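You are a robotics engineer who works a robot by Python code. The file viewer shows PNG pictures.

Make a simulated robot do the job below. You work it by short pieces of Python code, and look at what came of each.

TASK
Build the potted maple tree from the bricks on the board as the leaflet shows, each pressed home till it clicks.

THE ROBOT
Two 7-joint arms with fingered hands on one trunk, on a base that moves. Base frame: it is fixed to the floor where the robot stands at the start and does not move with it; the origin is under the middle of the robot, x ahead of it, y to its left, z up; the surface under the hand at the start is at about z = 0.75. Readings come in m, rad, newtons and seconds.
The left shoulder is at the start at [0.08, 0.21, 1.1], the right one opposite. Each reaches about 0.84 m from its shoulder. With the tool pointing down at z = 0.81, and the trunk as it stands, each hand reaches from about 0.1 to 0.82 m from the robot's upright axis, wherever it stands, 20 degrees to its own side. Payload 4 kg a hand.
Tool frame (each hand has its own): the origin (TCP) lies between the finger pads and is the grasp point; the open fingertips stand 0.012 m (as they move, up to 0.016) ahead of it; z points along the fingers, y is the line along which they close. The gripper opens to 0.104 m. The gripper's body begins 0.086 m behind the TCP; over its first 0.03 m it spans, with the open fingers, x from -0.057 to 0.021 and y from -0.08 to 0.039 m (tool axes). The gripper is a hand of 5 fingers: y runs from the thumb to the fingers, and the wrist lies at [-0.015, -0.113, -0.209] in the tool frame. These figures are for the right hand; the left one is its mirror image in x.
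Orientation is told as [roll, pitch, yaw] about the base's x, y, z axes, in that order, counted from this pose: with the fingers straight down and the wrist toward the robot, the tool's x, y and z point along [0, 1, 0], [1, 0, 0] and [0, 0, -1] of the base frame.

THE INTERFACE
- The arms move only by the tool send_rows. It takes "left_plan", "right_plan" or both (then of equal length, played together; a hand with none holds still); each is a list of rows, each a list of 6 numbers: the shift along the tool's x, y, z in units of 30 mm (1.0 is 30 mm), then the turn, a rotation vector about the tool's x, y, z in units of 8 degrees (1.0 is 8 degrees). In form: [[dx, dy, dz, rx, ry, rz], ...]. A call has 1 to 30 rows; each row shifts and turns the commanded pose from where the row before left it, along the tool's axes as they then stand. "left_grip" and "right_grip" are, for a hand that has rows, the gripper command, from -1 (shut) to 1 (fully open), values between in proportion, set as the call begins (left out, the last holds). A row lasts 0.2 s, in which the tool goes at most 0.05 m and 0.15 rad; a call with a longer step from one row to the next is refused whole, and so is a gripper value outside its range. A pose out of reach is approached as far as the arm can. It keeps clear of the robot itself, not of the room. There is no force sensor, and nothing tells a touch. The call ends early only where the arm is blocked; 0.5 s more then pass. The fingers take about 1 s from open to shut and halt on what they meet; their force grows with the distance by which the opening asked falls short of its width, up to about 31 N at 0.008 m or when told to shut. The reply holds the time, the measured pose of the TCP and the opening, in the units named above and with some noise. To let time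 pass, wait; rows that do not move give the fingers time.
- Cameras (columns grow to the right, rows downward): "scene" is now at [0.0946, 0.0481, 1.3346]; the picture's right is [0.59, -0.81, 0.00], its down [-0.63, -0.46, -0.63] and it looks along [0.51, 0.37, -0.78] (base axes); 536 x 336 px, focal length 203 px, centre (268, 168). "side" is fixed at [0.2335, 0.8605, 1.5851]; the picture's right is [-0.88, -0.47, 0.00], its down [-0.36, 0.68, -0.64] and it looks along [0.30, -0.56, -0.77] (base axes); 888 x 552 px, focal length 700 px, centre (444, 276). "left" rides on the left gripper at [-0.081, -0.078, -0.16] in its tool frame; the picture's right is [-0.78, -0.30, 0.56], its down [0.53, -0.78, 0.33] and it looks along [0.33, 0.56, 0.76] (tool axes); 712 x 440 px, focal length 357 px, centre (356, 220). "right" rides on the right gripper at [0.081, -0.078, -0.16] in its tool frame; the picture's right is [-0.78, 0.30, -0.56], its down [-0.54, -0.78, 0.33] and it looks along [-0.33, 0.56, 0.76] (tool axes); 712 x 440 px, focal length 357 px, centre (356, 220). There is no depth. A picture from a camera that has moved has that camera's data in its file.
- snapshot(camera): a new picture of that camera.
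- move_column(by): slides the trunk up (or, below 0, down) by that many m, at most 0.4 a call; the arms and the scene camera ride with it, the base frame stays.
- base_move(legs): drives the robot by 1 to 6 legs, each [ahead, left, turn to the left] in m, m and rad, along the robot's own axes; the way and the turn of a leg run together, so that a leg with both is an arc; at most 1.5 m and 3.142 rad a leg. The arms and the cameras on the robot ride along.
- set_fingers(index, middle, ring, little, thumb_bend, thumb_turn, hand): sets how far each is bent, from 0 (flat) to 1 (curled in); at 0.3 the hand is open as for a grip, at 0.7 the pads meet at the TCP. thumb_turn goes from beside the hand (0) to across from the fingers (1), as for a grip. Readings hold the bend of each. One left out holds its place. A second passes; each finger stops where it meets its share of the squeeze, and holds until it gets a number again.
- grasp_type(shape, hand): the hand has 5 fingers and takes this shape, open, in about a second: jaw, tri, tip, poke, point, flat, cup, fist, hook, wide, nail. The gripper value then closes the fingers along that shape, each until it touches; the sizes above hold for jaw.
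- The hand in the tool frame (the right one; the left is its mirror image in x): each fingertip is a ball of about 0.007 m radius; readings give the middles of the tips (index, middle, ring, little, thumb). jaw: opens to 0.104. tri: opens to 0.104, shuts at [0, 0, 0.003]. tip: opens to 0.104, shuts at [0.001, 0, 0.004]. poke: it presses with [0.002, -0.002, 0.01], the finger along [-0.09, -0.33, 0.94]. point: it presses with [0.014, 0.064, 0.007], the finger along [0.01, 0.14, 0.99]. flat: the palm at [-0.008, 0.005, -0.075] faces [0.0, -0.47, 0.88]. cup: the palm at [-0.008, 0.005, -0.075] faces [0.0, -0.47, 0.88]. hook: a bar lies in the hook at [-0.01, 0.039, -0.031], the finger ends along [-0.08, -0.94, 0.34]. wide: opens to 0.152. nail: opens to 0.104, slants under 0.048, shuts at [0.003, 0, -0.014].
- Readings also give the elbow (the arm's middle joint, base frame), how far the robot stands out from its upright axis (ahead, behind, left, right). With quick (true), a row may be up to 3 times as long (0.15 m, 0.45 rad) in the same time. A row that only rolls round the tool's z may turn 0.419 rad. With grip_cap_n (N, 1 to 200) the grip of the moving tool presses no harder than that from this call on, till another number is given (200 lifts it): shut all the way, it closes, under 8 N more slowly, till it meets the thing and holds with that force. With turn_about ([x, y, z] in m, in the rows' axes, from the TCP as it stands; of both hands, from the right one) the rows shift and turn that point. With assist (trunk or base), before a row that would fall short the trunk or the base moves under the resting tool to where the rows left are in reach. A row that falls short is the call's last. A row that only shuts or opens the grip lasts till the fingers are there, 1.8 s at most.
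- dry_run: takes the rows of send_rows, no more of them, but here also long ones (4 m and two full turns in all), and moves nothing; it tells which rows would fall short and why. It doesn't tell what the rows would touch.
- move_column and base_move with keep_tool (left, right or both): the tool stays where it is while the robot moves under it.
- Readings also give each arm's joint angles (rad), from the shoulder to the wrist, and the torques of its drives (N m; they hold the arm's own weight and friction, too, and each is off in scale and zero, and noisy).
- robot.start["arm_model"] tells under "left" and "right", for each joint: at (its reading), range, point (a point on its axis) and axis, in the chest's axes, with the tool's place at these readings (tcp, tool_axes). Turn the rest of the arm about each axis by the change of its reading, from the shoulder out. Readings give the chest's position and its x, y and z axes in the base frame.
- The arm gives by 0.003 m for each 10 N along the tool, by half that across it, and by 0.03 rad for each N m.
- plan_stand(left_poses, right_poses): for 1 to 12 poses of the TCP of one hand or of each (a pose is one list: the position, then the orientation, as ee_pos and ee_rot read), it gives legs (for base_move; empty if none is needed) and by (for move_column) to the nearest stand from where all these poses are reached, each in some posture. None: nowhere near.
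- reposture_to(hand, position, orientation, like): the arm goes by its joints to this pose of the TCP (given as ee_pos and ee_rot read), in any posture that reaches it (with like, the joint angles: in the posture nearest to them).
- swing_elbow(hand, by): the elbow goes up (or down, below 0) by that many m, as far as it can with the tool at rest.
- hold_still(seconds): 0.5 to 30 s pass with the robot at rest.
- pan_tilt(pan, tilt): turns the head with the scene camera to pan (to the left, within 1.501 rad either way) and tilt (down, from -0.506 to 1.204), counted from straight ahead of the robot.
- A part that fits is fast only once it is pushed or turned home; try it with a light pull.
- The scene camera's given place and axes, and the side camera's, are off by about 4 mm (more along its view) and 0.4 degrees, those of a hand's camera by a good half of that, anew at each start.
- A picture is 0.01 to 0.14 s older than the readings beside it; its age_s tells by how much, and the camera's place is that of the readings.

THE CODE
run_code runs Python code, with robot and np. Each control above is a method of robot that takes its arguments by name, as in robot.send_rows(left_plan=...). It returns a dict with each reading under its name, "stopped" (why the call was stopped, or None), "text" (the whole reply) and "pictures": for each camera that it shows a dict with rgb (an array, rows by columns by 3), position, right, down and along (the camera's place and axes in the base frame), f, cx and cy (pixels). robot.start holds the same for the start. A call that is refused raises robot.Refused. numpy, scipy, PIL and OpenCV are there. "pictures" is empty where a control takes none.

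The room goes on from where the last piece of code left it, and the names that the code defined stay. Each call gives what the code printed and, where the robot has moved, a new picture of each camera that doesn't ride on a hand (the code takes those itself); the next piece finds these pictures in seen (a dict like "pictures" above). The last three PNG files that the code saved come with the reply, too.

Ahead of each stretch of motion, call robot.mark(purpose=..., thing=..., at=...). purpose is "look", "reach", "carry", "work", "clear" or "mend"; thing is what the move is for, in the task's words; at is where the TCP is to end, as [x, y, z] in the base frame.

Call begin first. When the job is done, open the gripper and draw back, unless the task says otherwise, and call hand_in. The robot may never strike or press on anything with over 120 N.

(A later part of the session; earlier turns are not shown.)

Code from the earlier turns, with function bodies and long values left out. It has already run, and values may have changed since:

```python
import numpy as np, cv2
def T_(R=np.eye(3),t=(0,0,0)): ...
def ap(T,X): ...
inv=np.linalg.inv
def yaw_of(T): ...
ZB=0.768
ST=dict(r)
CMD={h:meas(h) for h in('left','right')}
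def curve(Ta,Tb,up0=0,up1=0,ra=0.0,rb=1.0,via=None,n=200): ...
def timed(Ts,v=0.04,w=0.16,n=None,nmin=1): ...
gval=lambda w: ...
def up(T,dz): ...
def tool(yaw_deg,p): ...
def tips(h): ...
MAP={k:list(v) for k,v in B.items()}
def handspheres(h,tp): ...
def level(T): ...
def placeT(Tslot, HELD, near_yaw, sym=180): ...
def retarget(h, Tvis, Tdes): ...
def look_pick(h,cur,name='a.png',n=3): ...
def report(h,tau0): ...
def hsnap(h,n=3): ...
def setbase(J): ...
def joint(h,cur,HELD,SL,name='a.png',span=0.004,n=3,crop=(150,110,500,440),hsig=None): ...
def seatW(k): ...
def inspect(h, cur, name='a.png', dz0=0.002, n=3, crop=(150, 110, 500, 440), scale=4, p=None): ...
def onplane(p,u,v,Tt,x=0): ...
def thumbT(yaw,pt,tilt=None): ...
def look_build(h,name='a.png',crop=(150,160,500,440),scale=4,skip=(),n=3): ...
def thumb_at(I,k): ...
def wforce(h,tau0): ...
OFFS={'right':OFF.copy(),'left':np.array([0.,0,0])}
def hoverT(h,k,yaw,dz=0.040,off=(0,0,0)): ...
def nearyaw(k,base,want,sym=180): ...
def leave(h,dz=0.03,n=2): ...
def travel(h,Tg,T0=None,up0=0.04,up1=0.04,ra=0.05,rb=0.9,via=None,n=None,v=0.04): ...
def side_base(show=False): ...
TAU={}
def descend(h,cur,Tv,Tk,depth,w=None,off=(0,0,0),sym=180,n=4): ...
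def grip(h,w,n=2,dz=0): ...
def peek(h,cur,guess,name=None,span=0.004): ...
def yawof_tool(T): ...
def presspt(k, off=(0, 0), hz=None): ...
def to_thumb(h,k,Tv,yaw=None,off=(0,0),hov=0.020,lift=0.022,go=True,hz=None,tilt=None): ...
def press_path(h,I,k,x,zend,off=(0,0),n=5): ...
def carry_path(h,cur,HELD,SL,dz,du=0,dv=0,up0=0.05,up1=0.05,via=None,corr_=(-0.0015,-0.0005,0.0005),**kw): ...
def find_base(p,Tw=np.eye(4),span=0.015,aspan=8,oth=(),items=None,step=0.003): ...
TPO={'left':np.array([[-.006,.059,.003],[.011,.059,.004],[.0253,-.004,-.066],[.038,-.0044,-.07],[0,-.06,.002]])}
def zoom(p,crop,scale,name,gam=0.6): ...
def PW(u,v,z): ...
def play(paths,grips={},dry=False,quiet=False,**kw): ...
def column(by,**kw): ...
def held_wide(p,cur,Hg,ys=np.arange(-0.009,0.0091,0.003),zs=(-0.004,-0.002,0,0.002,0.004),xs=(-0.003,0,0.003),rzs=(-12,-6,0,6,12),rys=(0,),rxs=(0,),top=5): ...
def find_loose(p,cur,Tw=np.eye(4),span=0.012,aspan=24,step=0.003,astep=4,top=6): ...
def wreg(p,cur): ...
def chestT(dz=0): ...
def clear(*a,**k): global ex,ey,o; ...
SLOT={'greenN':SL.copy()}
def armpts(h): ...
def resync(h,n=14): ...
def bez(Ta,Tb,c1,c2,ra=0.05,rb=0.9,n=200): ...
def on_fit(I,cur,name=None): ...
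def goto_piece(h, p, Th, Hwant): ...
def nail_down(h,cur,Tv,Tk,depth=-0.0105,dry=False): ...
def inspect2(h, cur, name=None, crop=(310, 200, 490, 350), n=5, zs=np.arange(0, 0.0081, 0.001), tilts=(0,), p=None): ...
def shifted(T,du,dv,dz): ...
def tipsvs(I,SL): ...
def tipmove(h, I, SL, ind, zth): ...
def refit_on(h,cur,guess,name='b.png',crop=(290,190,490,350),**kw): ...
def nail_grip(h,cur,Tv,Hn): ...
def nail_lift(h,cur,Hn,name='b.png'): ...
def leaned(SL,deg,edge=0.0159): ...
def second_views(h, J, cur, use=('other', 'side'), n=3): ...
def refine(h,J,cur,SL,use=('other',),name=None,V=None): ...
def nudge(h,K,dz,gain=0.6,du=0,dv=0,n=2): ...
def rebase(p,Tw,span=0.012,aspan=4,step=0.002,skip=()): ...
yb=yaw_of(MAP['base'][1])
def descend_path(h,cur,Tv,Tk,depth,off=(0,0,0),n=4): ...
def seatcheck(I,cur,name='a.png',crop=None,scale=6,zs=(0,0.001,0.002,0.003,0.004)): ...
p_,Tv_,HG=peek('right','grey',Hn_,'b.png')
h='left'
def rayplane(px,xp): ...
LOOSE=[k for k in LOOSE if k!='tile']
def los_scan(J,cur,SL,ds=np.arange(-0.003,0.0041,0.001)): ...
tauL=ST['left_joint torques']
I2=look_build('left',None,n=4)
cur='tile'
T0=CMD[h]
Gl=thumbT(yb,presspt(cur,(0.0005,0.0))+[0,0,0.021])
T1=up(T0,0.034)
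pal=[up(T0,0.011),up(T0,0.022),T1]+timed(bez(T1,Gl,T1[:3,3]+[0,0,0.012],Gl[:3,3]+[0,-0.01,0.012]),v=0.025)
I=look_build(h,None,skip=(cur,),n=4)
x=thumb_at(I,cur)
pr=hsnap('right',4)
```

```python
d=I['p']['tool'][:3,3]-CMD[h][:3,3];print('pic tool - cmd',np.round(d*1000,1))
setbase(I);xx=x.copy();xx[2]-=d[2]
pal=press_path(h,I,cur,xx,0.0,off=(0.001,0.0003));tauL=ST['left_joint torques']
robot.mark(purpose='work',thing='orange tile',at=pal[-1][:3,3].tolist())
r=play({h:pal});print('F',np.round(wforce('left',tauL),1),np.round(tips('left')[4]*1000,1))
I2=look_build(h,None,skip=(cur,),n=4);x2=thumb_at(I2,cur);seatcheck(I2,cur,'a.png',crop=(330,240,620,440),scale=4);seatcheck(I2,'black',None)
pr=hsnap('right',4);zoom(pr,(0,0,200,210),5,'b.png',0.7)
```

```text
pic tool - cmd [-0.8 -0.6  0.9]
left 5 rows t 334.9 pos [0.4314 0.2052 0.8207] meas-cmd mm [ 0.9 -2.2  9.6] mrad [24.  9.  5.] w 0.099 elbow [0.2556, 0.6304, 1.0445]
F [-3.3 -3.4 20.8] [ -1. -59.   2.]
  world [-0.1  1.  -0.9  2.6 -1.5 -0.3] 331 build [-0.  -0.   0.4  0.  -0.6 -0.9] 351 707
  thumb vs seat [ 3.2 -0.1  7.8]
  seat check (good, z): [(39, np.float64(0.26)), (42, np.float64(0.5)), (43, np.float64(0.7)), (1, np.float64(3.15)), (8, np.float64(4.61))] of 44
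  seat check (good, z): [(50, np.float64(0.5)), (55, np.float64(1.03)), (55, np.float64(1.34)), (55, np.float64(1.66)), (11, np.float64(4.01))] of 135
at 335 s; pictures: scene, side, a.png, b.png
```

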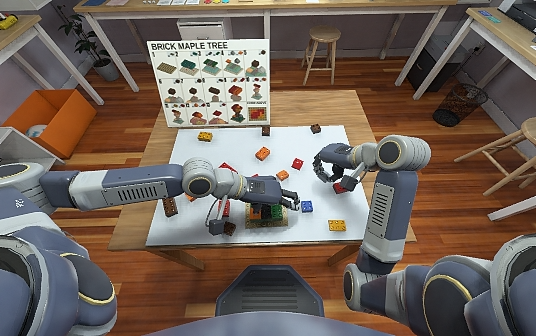

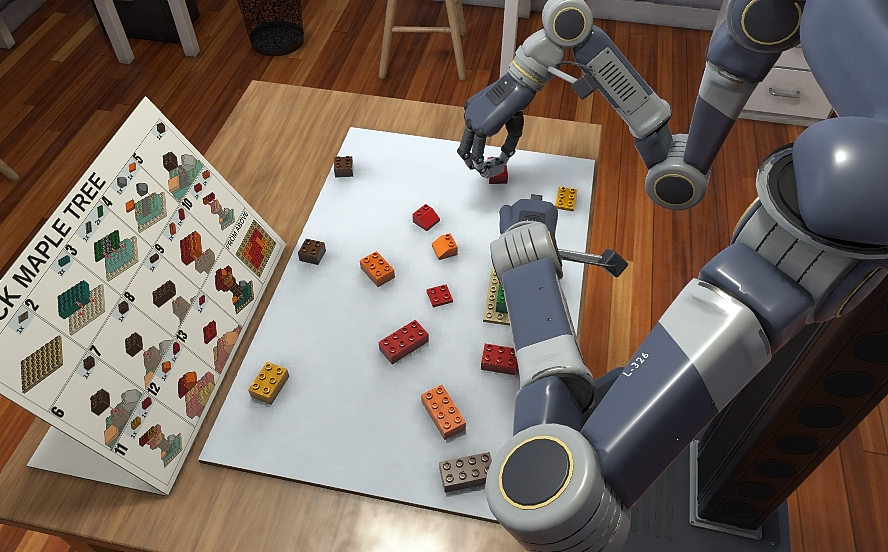

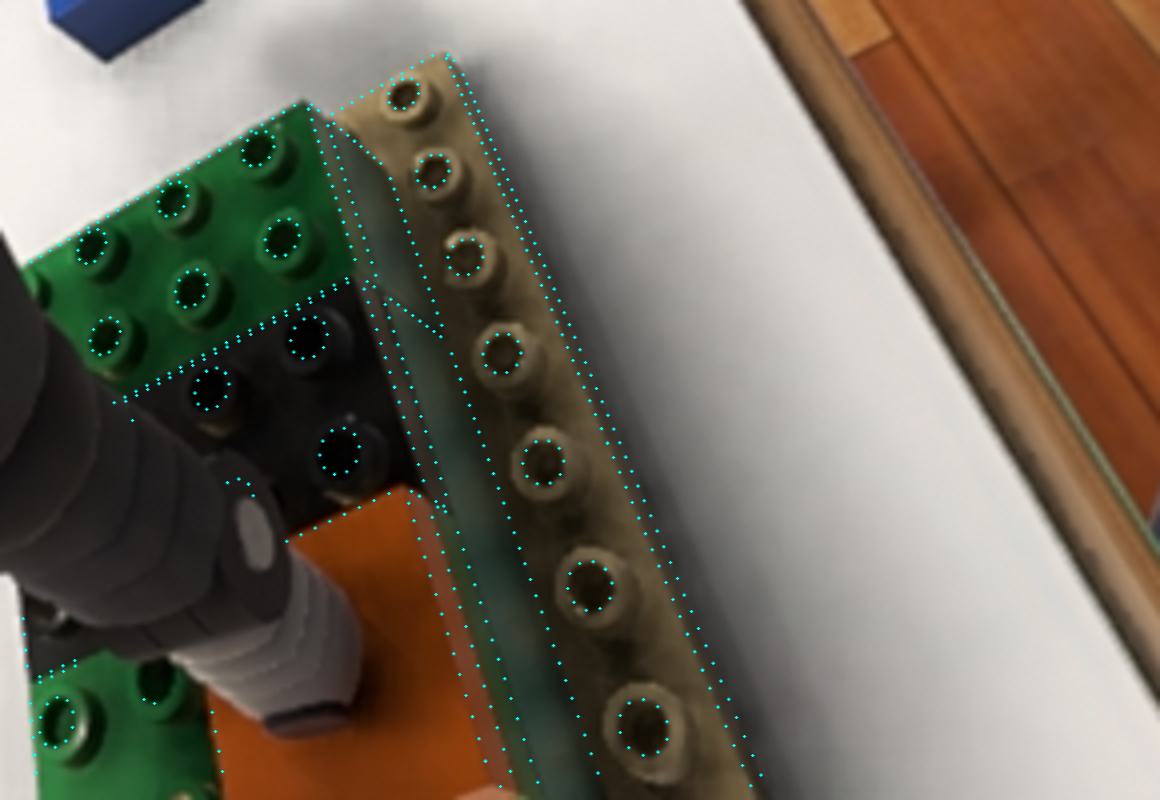

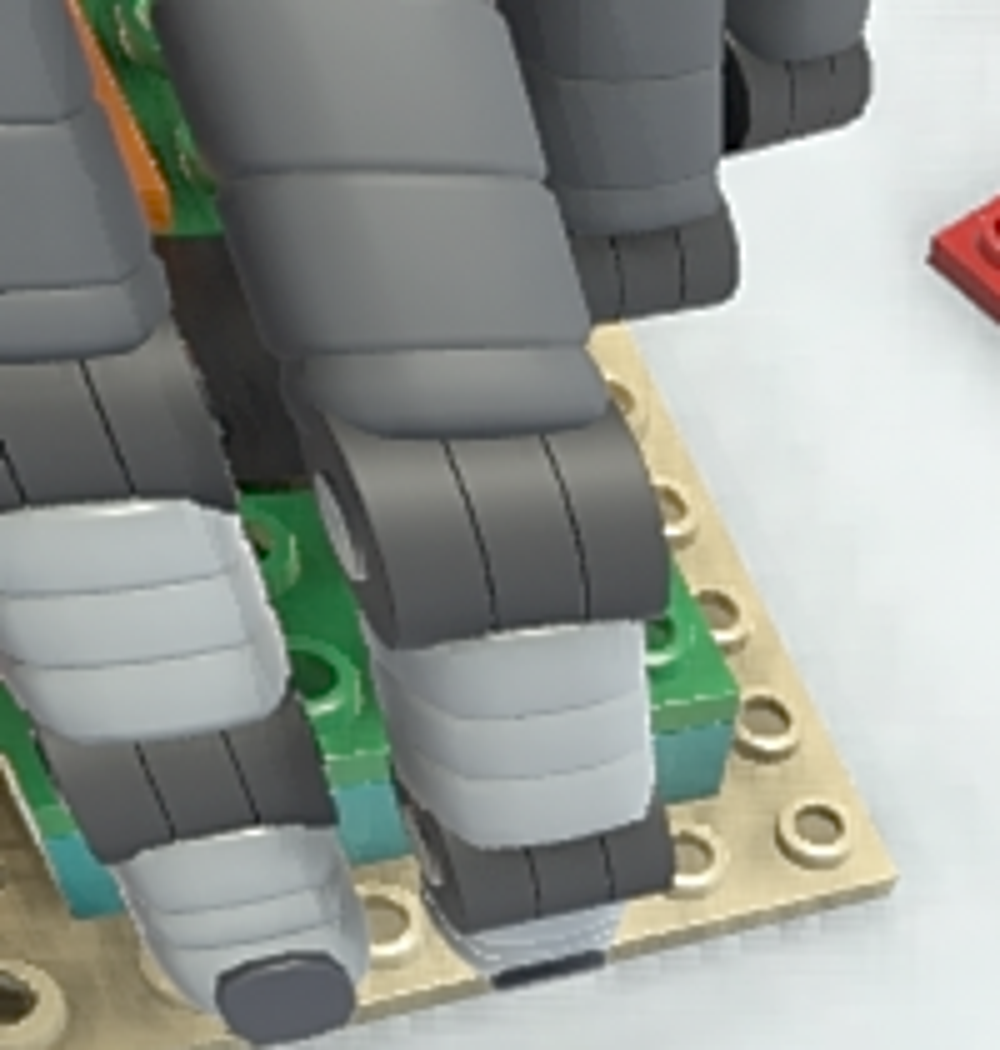

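```python
pal=[up(CMD[h],d) for d in (0.011,0.023,0.037,0.052)]
robot.mark(purpose='clear',thing='orange tile',at=pal[-1][:3,3].tolist())
r=play({h:pal})
I3=look_build(h,None,n=6);
for k in ('tile','black','greenN','greenF'): seatcheck(I3,k,None)
zoom(I3['p'],(350,290,530,440),7,'a.png',0.55)
pr=hsnap('right',6);zoom(pr,(0,0,200,210),5,'b.png',0.6)
```

```text
left 4 rows t 336.2 pos [0.4301 0.2055 0.863 ] meas-cmd mm [-0.4 -1.9 -0.1] mrad [ 6. -1. -2.] w 0.0998 elbow [0.2541, 0.6378, 1.0623]
  world [ 0.5  0.  -1.6  1.3 -0.9 -0.5] 339 build [ 0.2  0.1  0.3 -0.9  0.9 -0.6] 419 789
  seat check (good, z): [(43, np.float64(0.48)), (43, np.float64(0.65)), (42, np.float64(0.84)), (4, np.float64(3.03)), (16, np.float64(5.16))] of 41
  seat check (good, z): [(76, np.float64(0.46)), (68, np.float64(1.0)), (69, np.float64(1.25)), (65, np.float64(1.59)), (15, np.float64(3.53))] of 163
  seat check (good, z): [(17, np.float64(-0.04)), (17, np.float64(0.31)), (9, np.float64(1.17)), (7, np.float64(3.06)), (8, np.float64(4.27))] of 76
  seat check (good, z): [(146, np.float64(0.05)), (146, np.float64(0.14)), (145, np.float64(0.23)), (35, np.float64(3.2)), (28, np.float64(4.1))] of 248
at 336 s; pictures: scene, side, a.png, b.png
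```

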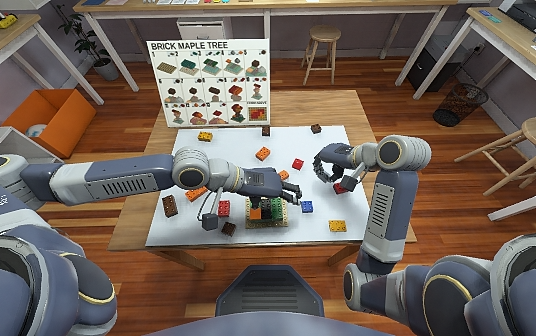

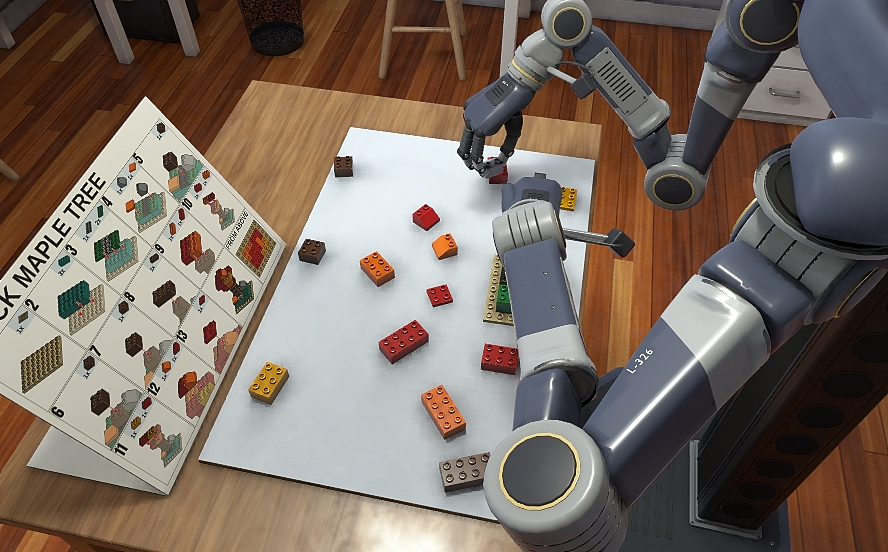

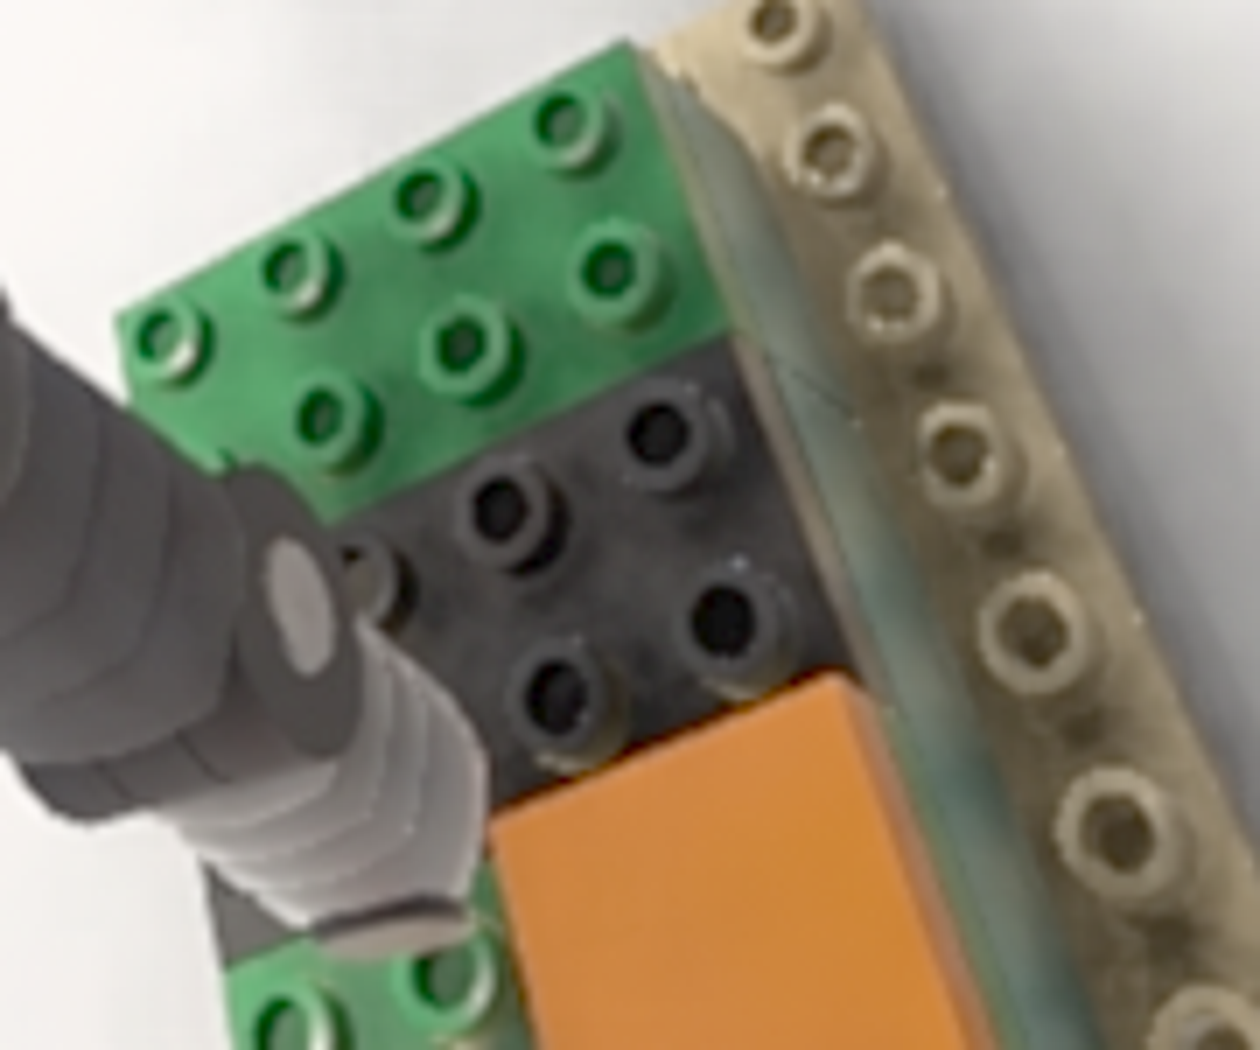

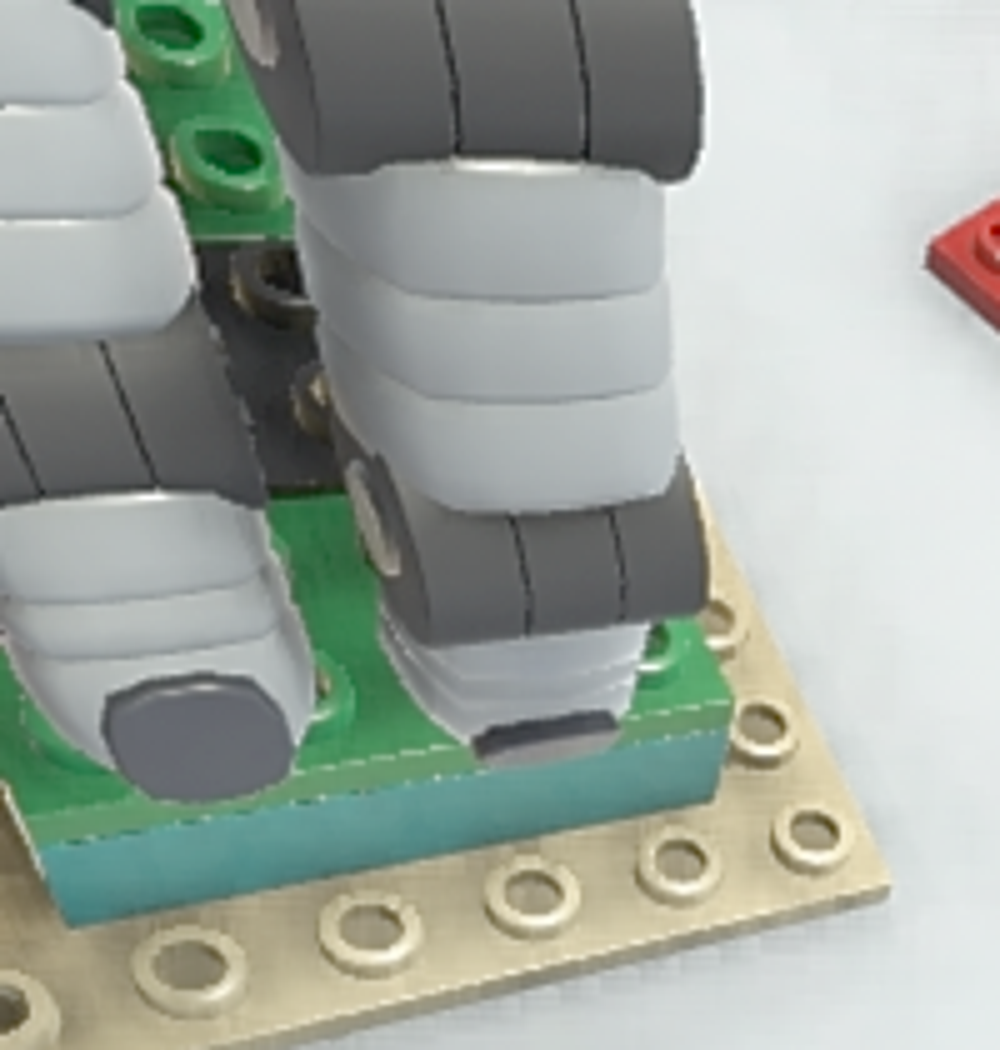

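```python
setbase(I3);yb=yaw_of(MAP['base'][1])
def handgap(Tl,Tr,tl=None,tr=None):
    A=np.array(handspheres('left',tips('left') if tl is None else tl));B=np.array(handspheres('right',tips('right') if tr is None else tr));best=(9,)
    for i,(a,b) in enumerate(zip(Tl,Tr)):
        d=np.linalg.norm(ap(a,A[:,:3])[:,None]-ap(b,B[:,:3])[None],axis=2)-A[:,3][:,None]-B[:,3][None];j=np.unravel_index(d.argmin(),d.shape)
        if d.min()<best[0]:best=(d.min(),i,np.round(A[j[0]]*1000).tolist(),np.round(B[j[1]]*1000).tolist())
    return (round(best[0]*1000),)+best[1:]
print(np.round(np.array(handspheres('right',tips('right')))[-22:]*1000).tolist())
TP32={k:np.array([[0.0084,0.0382,0.0036],[-0.0088,0.0377,0.0037],[-0.0242,-0.0066,-0.0544],[-0.0366,-0.008,-0.0615],[0,-0.0391,0.0031]])*[1 if k=='right' else -1,1,1] for k in ('left','right')}
y=nearyaw('brownN',0,-5,90);Gl=hoverT('left','brownN',y,0.048);print(y)
cvl=bez(CMD['left'],Gl,CMD['left'][:3,3]+[0,0.04,0.01],Gl[:3,3]+[0,0,0.05],0.0,0.85)
Tt,a=placeT(MAP['base'][1]@SLOT['grey'],HG,18,360);SLg=SLOT['grey']
Gr=MAP['base'][1]@T_(t=(0,0,0.020))@SLg@inv(HG);Gr[:3,3]-=np.array((-0.0015,-0.0005,0.0005));print(yawof_tool(Gr))
cvr=bez(CMD['right'],Gr,CMD['right'][:3,3]+[0,0,0.0],Gr[:3,3]+[0,0,0.03],0.0,0.9)
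pal=timed(cvl);par=timed(cvr,v=0.03);print(len(pal),len(par))
n=len(pal)+3;pal=pal+[pal[-1]]*3;par=[CMD['right']]*(n-len(par))+par
print(clear('left',pal,tp=TP32['left']),clear('right',par,held=(MAP['grey'][0],HG),tp=tips('right')),handgap(pal,par))
play({'left':pal,'right':par},dry=True)
print(clear('left',[up(Gl,-0.035)],tp=TP32['left'],skip=('brownN',)),handgap([up(Gl,-0.035),up(Gl,0)],[up(Gr,-0.018)]*2))
```

```text
[[-25.0, 5.0, -40.0, 11.0], [-25.0, 25.0, -45.0, 11.0], [-25.0, 30.0, -70.0, 11.0], [-40.0, -8.0, -55.0, 11.0], [-40.0, 5.0, -40.0, 11.0], [-40.0, 25.0, -45.0, 11.0], [-40.0, 30.0, -70.0, 11.0], [-33.0, 15.0, -90.0, 27.0], [0.0, 15.0, -90.0, 27.0], [-33.0, -3.0, -104.0, 27.0], [0.0, -3.0, -104.0, 27.0], [-33.0, -21.0, -118.0, 27.0], [0.0, -21.0, -118.0, 27.0], [-33.0, -39.0, -132.0, 27.0], [0.0, -39.0, -132.0, 27.0], [-33.0, -57.0, -146.0, 27.0], [0.0, -57.0, -146.0, 27.0], [-33.0, -75.0, -160.0, 27.0], [0.0, -75.0, -160.0, 27.0], [85.0, -85.0, -168.0, 32.0], [-15.0, -113.0, -209.0, 55.0], [-15.0, -80.0, -165.0, 45.0]]
-4.706367591562635
17.445512401050863
13 10
[(15.9, 'red23N', 12.25), (23.7, 'brownN', 12.25), (34.1, 'tile', 12.0), (34.5, 'greenN', 12.0)] [(15.3, 'black', 15.0), (15.3, 'greenF', 15.0), (21.6, 'tealA2', 15.0), (21.6, 'tealB2', 15.0)] (27, 15, [-85.0, -85.0, -168.0, 32.0], [85.0, -85.0, -168.0, 32.0])
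16 rows left hand would fall short: row 11 (row 11: the arm would meet the robot's body; short by 0.016 m and 0.105 rad; another posture of the arm reaches the last pose; with assist the robot looks for a place from which the rows are in reach)
left fingertips at the last pose, as now bent (base frame): [[0.414, 0.313, 0.809], [0.416, 0.331, 0.808], [0.352, 0.351, 0.867], [0.352, 0.363, 0.874], [0.297, 0.331, 0.811]]
right fingertips at the last pose, as now bent (base frame): [[0.477, 0.228, 0.821], [0.483, 0.211, 0.821], [0.466, 0.188, 0.89], [0.468, 0.177, 0.895], [0.445, 0.208, 0.822]]
[(2.5, 'red23N', 0.0), (17.2, 'base', 0.0), (29.1, 'greenN', 0.0), (29.2, 'tealC', 0.0)] (19, 1, [-0.0, -21.0, -118.0, 27.0], [85.0, -85.0, -168.0, 32.0])
at 336 s; pictures: scene, side
```

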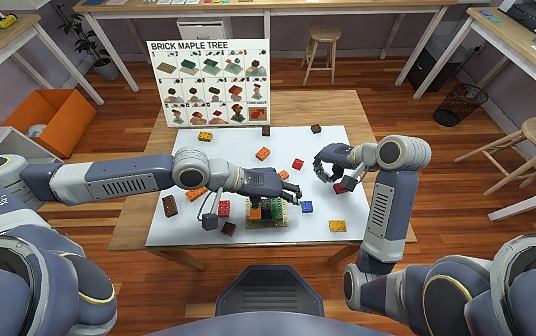

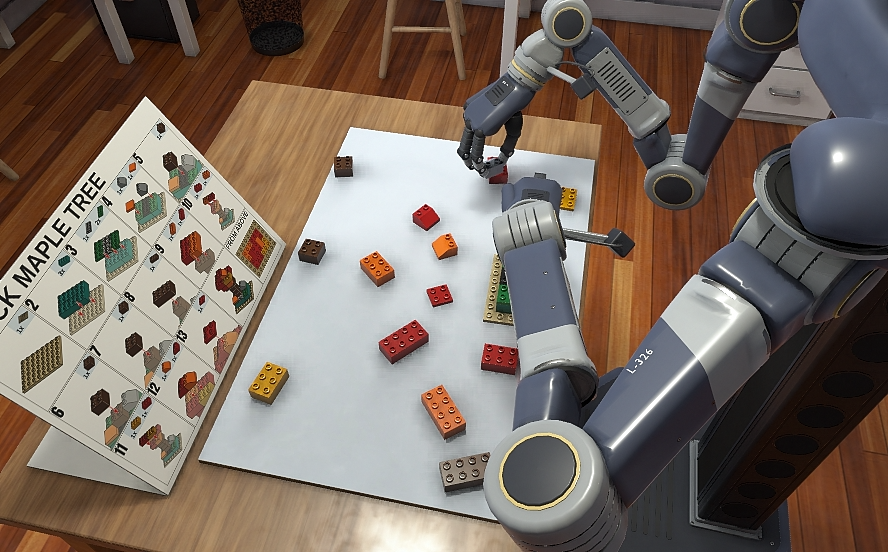

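```python
y=nearyaw('brownN',0,-95,90);Gl=hoverT('left','brownN',y,0.052);Gl[:3,3]+=Gl[:3,0]*0.003;print(y)
cvl=bez(CMD['left'],Gl,CMD['left'][:3,3]+[-0.02,0.06,0.01],Gl[:3,3]+[0,0,0.04],0.0,0.85)
pal=timed(cvl,v=0.03);par=timed(cvr,v=0.03);print(len(pal),len(par))
n=max(len(pal),len(par))+2;pal=pal+[pal[-1]]*(n-len(pal));par=[CMD['right']]*(n-len(par))+par
print(clear('left',pal,tp=TP32['left']),clear('right',par,held=(MAP['grey'][0],HG),tp=tips('right')),handgap(pal,par))
play({'left':pal+[up(Gl,-0.02),up(Gl,-0.04)],'right':par+[up(Gr,-0.01),up(Gr,-0.02)]},dry=True)
print(clear('left',[up(Gl,-0.039)],tp=TP32['left'],skip=('brownN',)),handgap([up(Gl,-0.035),up(Gl,0)],[up(Gr,-0.018)]*2))
```

```text
-94.70636759156264
9 10
[(25.5, 'tile', 8.0), (26.1, 'greenN', 8.0), (26.2, 'brownN', 8.0), (26.3, 'red23N', 8.0)] [(15.3, 'black', 11.0), (15.3, 'greenF', 11.0), (21.6, 'tealA2', 11.0), (21.6, 'tealB2', 11.0)] (37, 11, [-0.0, -3.0, -104.0, 27.0], [85.0, -85.0, -168.0, 32.0])
14 rows every row is in reach
left fingertips at the last pose, as now bent (base frame): [[0.346, 0.27, 0.772], [0.364, 0.267, 0.771], [0.384, 0.331, 0.831], [0.396, 0.331, 0.838], [0.364, 0.386, 0.775]]
right fingertips at the last pose, as now bent (base frame): [[0.477, 0.228, 0.801], [0.483, 0.211, 0.801], [0.466, 0.188, 0.87], [0.468, 0.176, 0.875], [0.446, 0.207, 0.802]]
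[(0.6, 'base', 0.0), (12.4, 'red23N', 0.0), (19.2, 'greenN', 0.0), (19.2, 'tealC', 0.0)] (23, 1, [-0.0, 15.0, -90.0, 27.0], [85.0, -85.0, -168.0, 32.0])
at 336 s; pictures: scene, side
```

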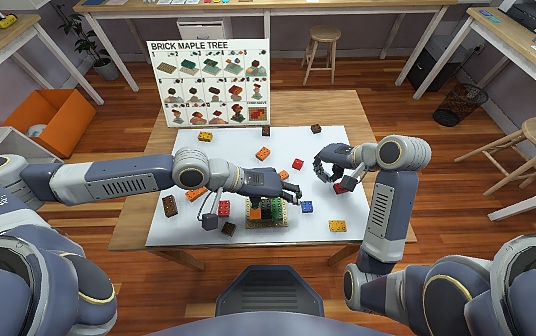

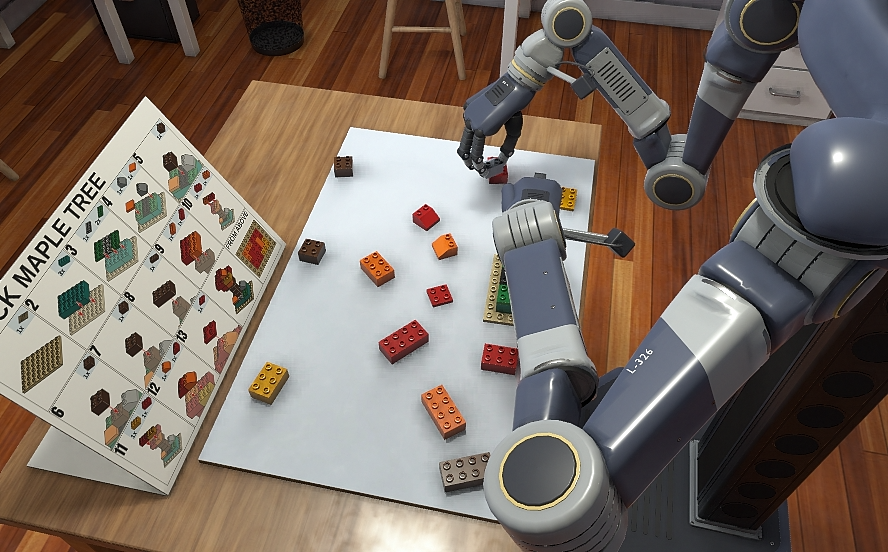

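```python
h='left';cur='brownN'
Gl=hoverT('left','brownN',y,0.046);Gl[:3,3]+=Gl[:3,0]*0.003-Gl[:3,1]*0.002
cvl=bez(CMD['left'],Gl,CMD['left'][:3,3]+[-0.02,0.06,0.01],Gl[:3,3]+[0,0,0.04],0.0,0.85);pal=timed(cvl,v=0.03)
robot.mark(purpose='reach',thing='brown 2x2 brick',at=up(Gl,-0.033)[:3,3].tolist())
r=play({h:pal},{h:gval(0.052)})
p,Tv,Tk,i2=look_pick(h,cur,'a.png');print(ST['left_gripper_width'],np.round(tips(h)*1000,1))
```

```text
left 9 rows t 338.6 pos [0.3605 0.3277 0.8101] meas-cmd mm [ 0.3 -0.7  1.4] mrad [ 2.  2. -1.] w 0.0515 elbow [0.1939, 0.6586, 1.0929]
world [ 0.18 -0.77 -0.3  -2.14  0.65  0.08] 502 798 0.3
brick [-0.1  -0.21 -0.01  0.05 -0.03  0.28] 139 188 0.2 sd [0.14 0.14 0.2  1.98 1.98 8.53]
vis-cmd [-0.3 -0.5  0.9] [3.3 1.5 1. ] brick in tool [-3.3  1.8 46.9]
0.0515 [[ -8.7  33.2   4.4]
 [  9.2  32.6   4.3]
 [ 24.3  -7.8 -56.3]
 [ 36.6  -8.5 -61.6]
 [  0.2 -34.3   2.4]]
at 339 s; pictures: scene, side, a.png
```

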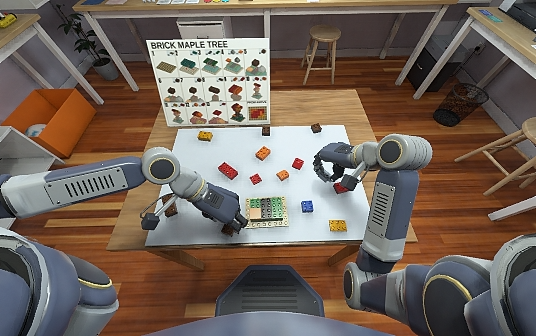

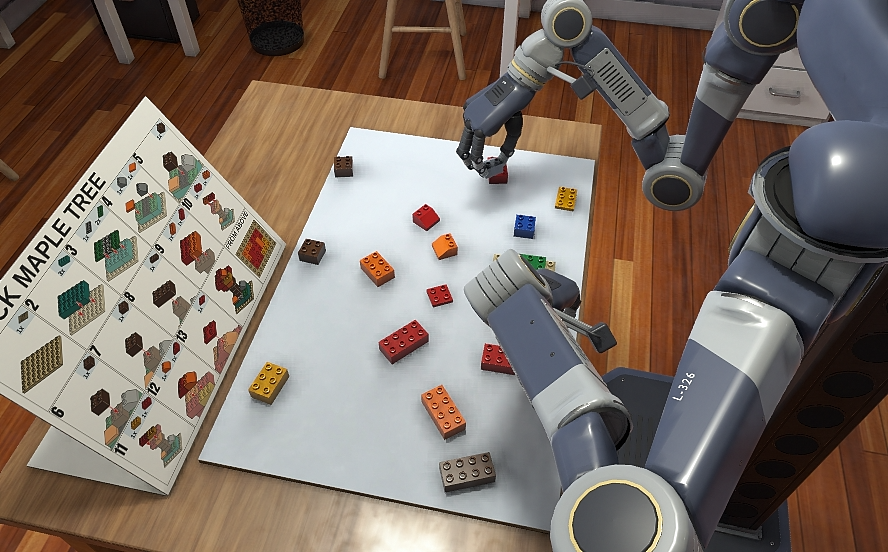

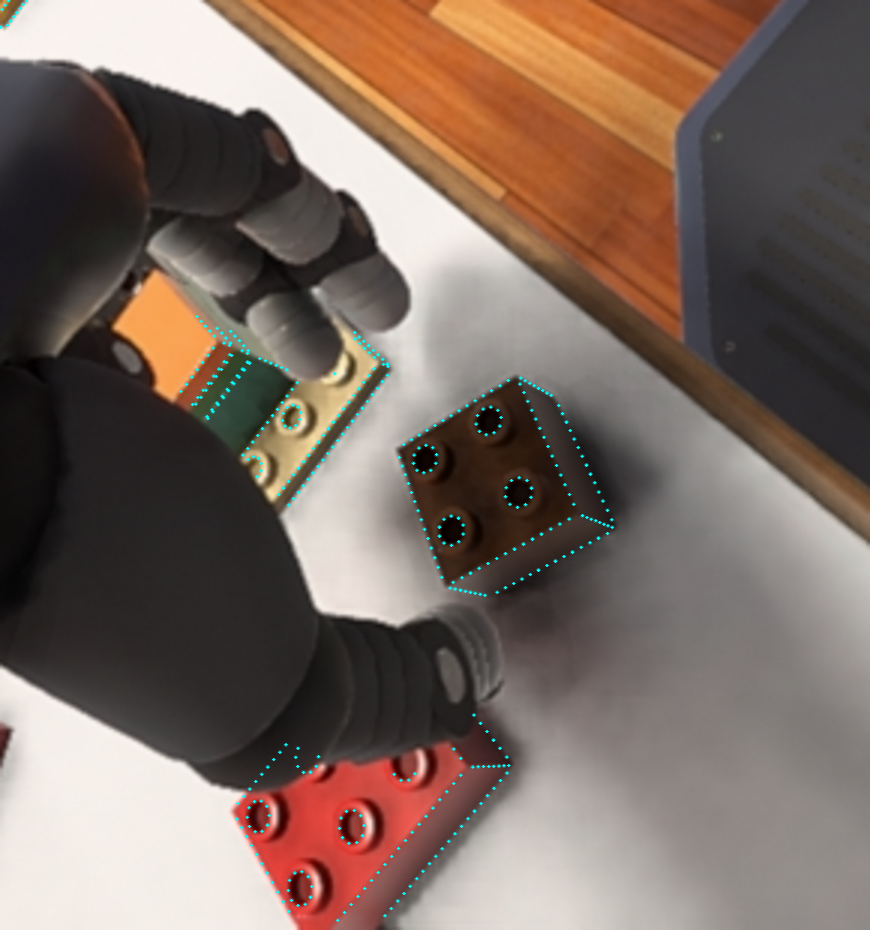

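```python
def down_path(h,cur,Tv,Tk,depth,hx=0,hy=0,n=4):
    MAP[cur][1]=level(Tk);yv=yawof_tool(Tv);y=yaw_of(Tk);y+=90*np.round((yv-y)/90)
    des=tool(y,np.r_[Tk[:2,3],ZB+depth]);des[:3,3]-=des[:3,0]*hx+des[:3,1]*hy;G=retarget(h,Tv,des);OFFS[h]=Tv[:3,3]-CMD[h][:3,3]
    top=up(G,(CMD[h][2,3]-G[2,3])*0.72)
    return [top]+timed(curve(top,G,n=2),n=n-1),inv(des)@MAP[cur][1]
pa,HB=down_path(h,cur,Tv,Tk,0.0125,hx=-0.0045,hy=-0.0003);print(clear(h,pa,tp=tips(h),skip=(cur,)))
r=play({h:pa});TAU[h]=ST[h+'_joint torques']
grip(h,0.027,2);p_,Tv_,HB=peek(h,cur,HB,None)
robot.mark(purpose='carry',thing='brown 2x2 brick',at=up(CMD[h],0.018)[:3,3].tolist())
r=play({h:[up(CMD[h],d) for d in (0.001,0.003,0.009,0.018)]},{h:gval(0.019)});report(h,TAU[h]);p_,Tv_,HB=peek(h,cur,HB,'a.png')
```

```text
[(2.6, 'base', 3.0), (11.2, 'red23N', 3.0), (19.0, 'greenN', 2.75), (19.0, 'tealC', 3.0)]
left 4 rows t 339.9 pos [0.3612 0.328  0.7779] meas-cmd mm [0.  1.7 3.6] mrad [ 7.  3. -0.] w 0.0515 elbow [0.1947, 0.6549, 1.0752]
left 2 rows t 341.4 pos [0.3608 0.3264 0.7768] meas-cmd mm [-0.4  0.1  2.5] mrad [ 7.  3. -0.] w 0.027 elbow [0.1959, 0.6547, 1.0714]
 w 0.027 tips [[-9.1, 21.3, 3.4], [8.4, 20.9, 4.5], [-0.2, -20.8, 2.5]] F tool [0.3 1.  1.9]
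 in tool [-4.2  0.  13. ] over board 1.1 tilt [0.5 1. ] 107 169 tcp over board 14.1
left 4 rows t 342.6 pos [0.3609 0.3258 0.793 ] meas-cmd mm [-0.3 -0.5  0.7] mrad [ 7.  3. -0.] w 0.024 elbow [0.1955, 0.6549, 1.085]
 w 0.024 tips [[-9.6, 20.0, 4.8], [8.5, 19.4, 3.6], [-0.2, -20.8, 2.5]] F tool [0.1 0.5 0.8]
 in tool [-3.6 -0.2 13.6] over board 17.0 tilt [1.3 1.2] 116 164 tcp over board 30.6
at 343 s; pictures: scene, side, a.png
```

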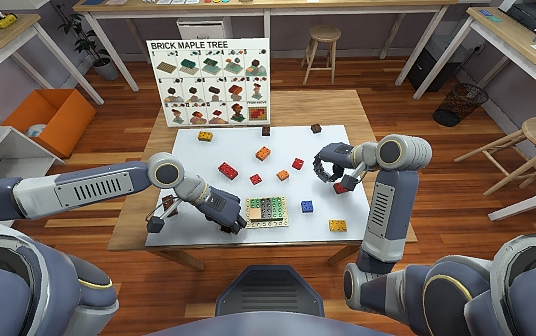

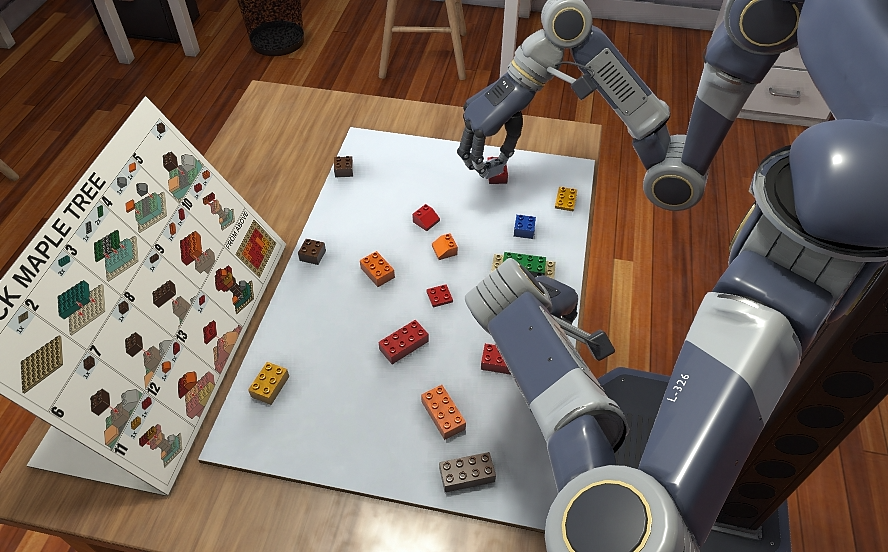

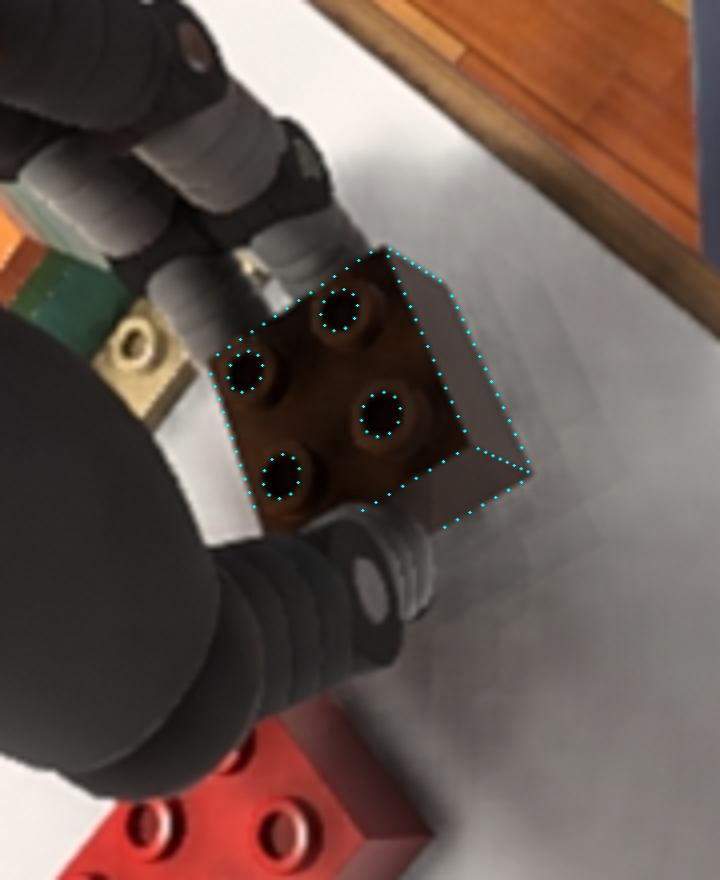

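```python
LOOSE=[k for k in LOOSE if k!='brownN']
Gl=tool(yb+90-62,PW(-0.15,0.015,0.085));cvl=bez(CMD['left'],Gl,CMD['left'][:3,3]+[0,0,0.05],Gl[:3,3]+[-0.02,0,0],0.2,1.0)
n=10;pal=timed(cvl,n=n);par=timed(cvr,n=n)
print(clear('left',pal,held=(MAP['brownN'][0],HB),tp=tips('left')),handgap(pal,par),handgap([Gl],[up(Gr,-0.02)]),handgap([Gl],[thumbT(yb+90,PW(0.028,0.016,0.05))],tr=TPO['right']))
G0=tool(yb+90,PW(-0.004,0,0.07))
play({'left':pal+timed(curve(Gl,G0,0,0.02))+[up(G0,-0.025)]},dry=True)
play({'left':pal,'right':par},dry=True)
```

```text
[(18.1, 'red23N', 0.0), (30.3, 'tile', 0.0), (31.0, 'base', 0.0), (31.0, 'greenN', 0.0)] (70, 9, [-85.0, -85.0, -168.0, 32.0], [85.0, -85.0, -168.0, 32.0]) (67, 0, [-0.0, 15.0, -90.0, 27.0], [85.0, -85.0, -168.0, 32.0]) (58, 0, [-0.0, 15.0, -90.0, 27.0], [85.0, -85.0, -168.0, 32.0])
22 rows every row is in reach
left fingertips at the last pose, as now bent (base frame): [[0.457, 0.237, 0.804], [0.451, 0.254, 0.805], [0.423, 0.262, 0.873], [0.418, 0.273, 0.879], [0.415, 0.233, 0.806]]
10 rows every row is in reach
left fingertips at the last pose, as now bent (base frame): [[0.411, 0.362, 0.845], [0.424, 0.375, 0.846], [0.417, 0.403, 0.914], [0.425, 0.412, 0.919], [0.388, 0.397, 0.847]]
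right fingertips at the last pose, as now bent (base frame): [[0.478, 0.228, 0.822], [0.484, 0.211, 0.821], [0.466, 0.188, 0.89], [0.468, 0.177, 0.895], [0.446, 0.209, 0.822]]
at 343 s; pictures: scene, side
```

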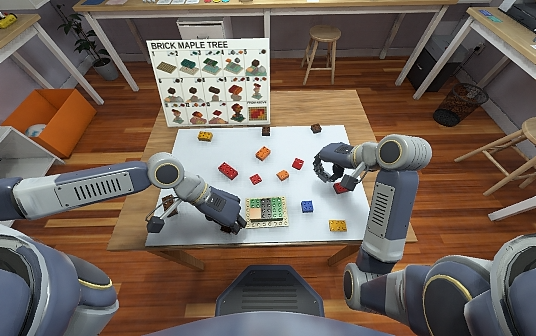

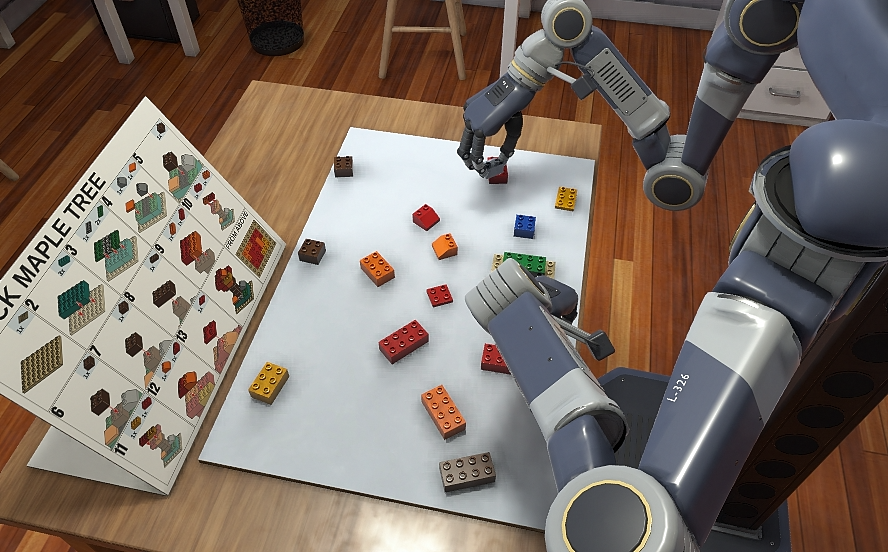

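```python
h='right';cur='grey';SL=SLOT['grey']
robot.mark(purpose='carry',thing='grey slope',at=Gr[:3,3].tolist())
r=play({'left':pal,'right':par})
J=joint(h,cur,HG,SL,'a.png',crop=(200,170,440,420))
K=refine(h,J,cur,SL,name='b.png')
```

```text
left 10 rows t 345.9 pos [0.4014 0.382  0.8495] meas-cmd mm [-2.  -0.8  1.8] mrad [4. 2. 1.] w 0.0245 elbow [0.1173, 0.6671, 1.1439]
right 10 rows t 345.9 pos [0.4635 0.2147 0.8259] meas-cmd mm [0.4 0.7 0.3] mrad [2. 5. 2.] w 0.0205 elbow [0.2619, -0.0455, 0.8358]
  world [ 0.14  1.08  0.61 -0.1   1.47 -0.94] 970 1382 0.26 sd [0.08 0.13 0.15 0.97 0.62 0.45]
  build [ 0.15  0.13  0.   -0.22 -0.2  -2.72] 788 1274 0.33 sd [0.06 0.05 0.16 1.67 1.82 0.98]
  held [ 0.23 -0.26 -0.61 -6.14 34.55 13.49] 93 125 0.26 sd [ 0.45  0.54  0.92 14.48  8.73 11.08]
  in tool [-3.  -1.4 12. ] [-0.35  1.98  0.77]
held vs seat (u,v,z mm; deg): [-0.22  1.94 19.5 ] [-0.62  2.24  1.08]
   other [-0.3 -0.7 -0.6  0.4 -0.7 -2. ] 1338 build [-0.1  0.1  0.1 -0.   0.1 -0. ] 651 1187
   [(-3, 110), (-2, 169), (-1, 173), (0, 170), (1, 169), (2, 171), (3, 168), (4, 169)]
  multi 173 248 sd [ 0.21  0.24  0.29 11.66  7.12  9.94] in tool [-3.2 -1.1 12.7]
held vs seat (u,v,z mm; deg): [ 0.04  2.22 18.78] [-0.8   2.28  1.23]
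at 346 s; pictures: scene, side, a.png, b.png
```

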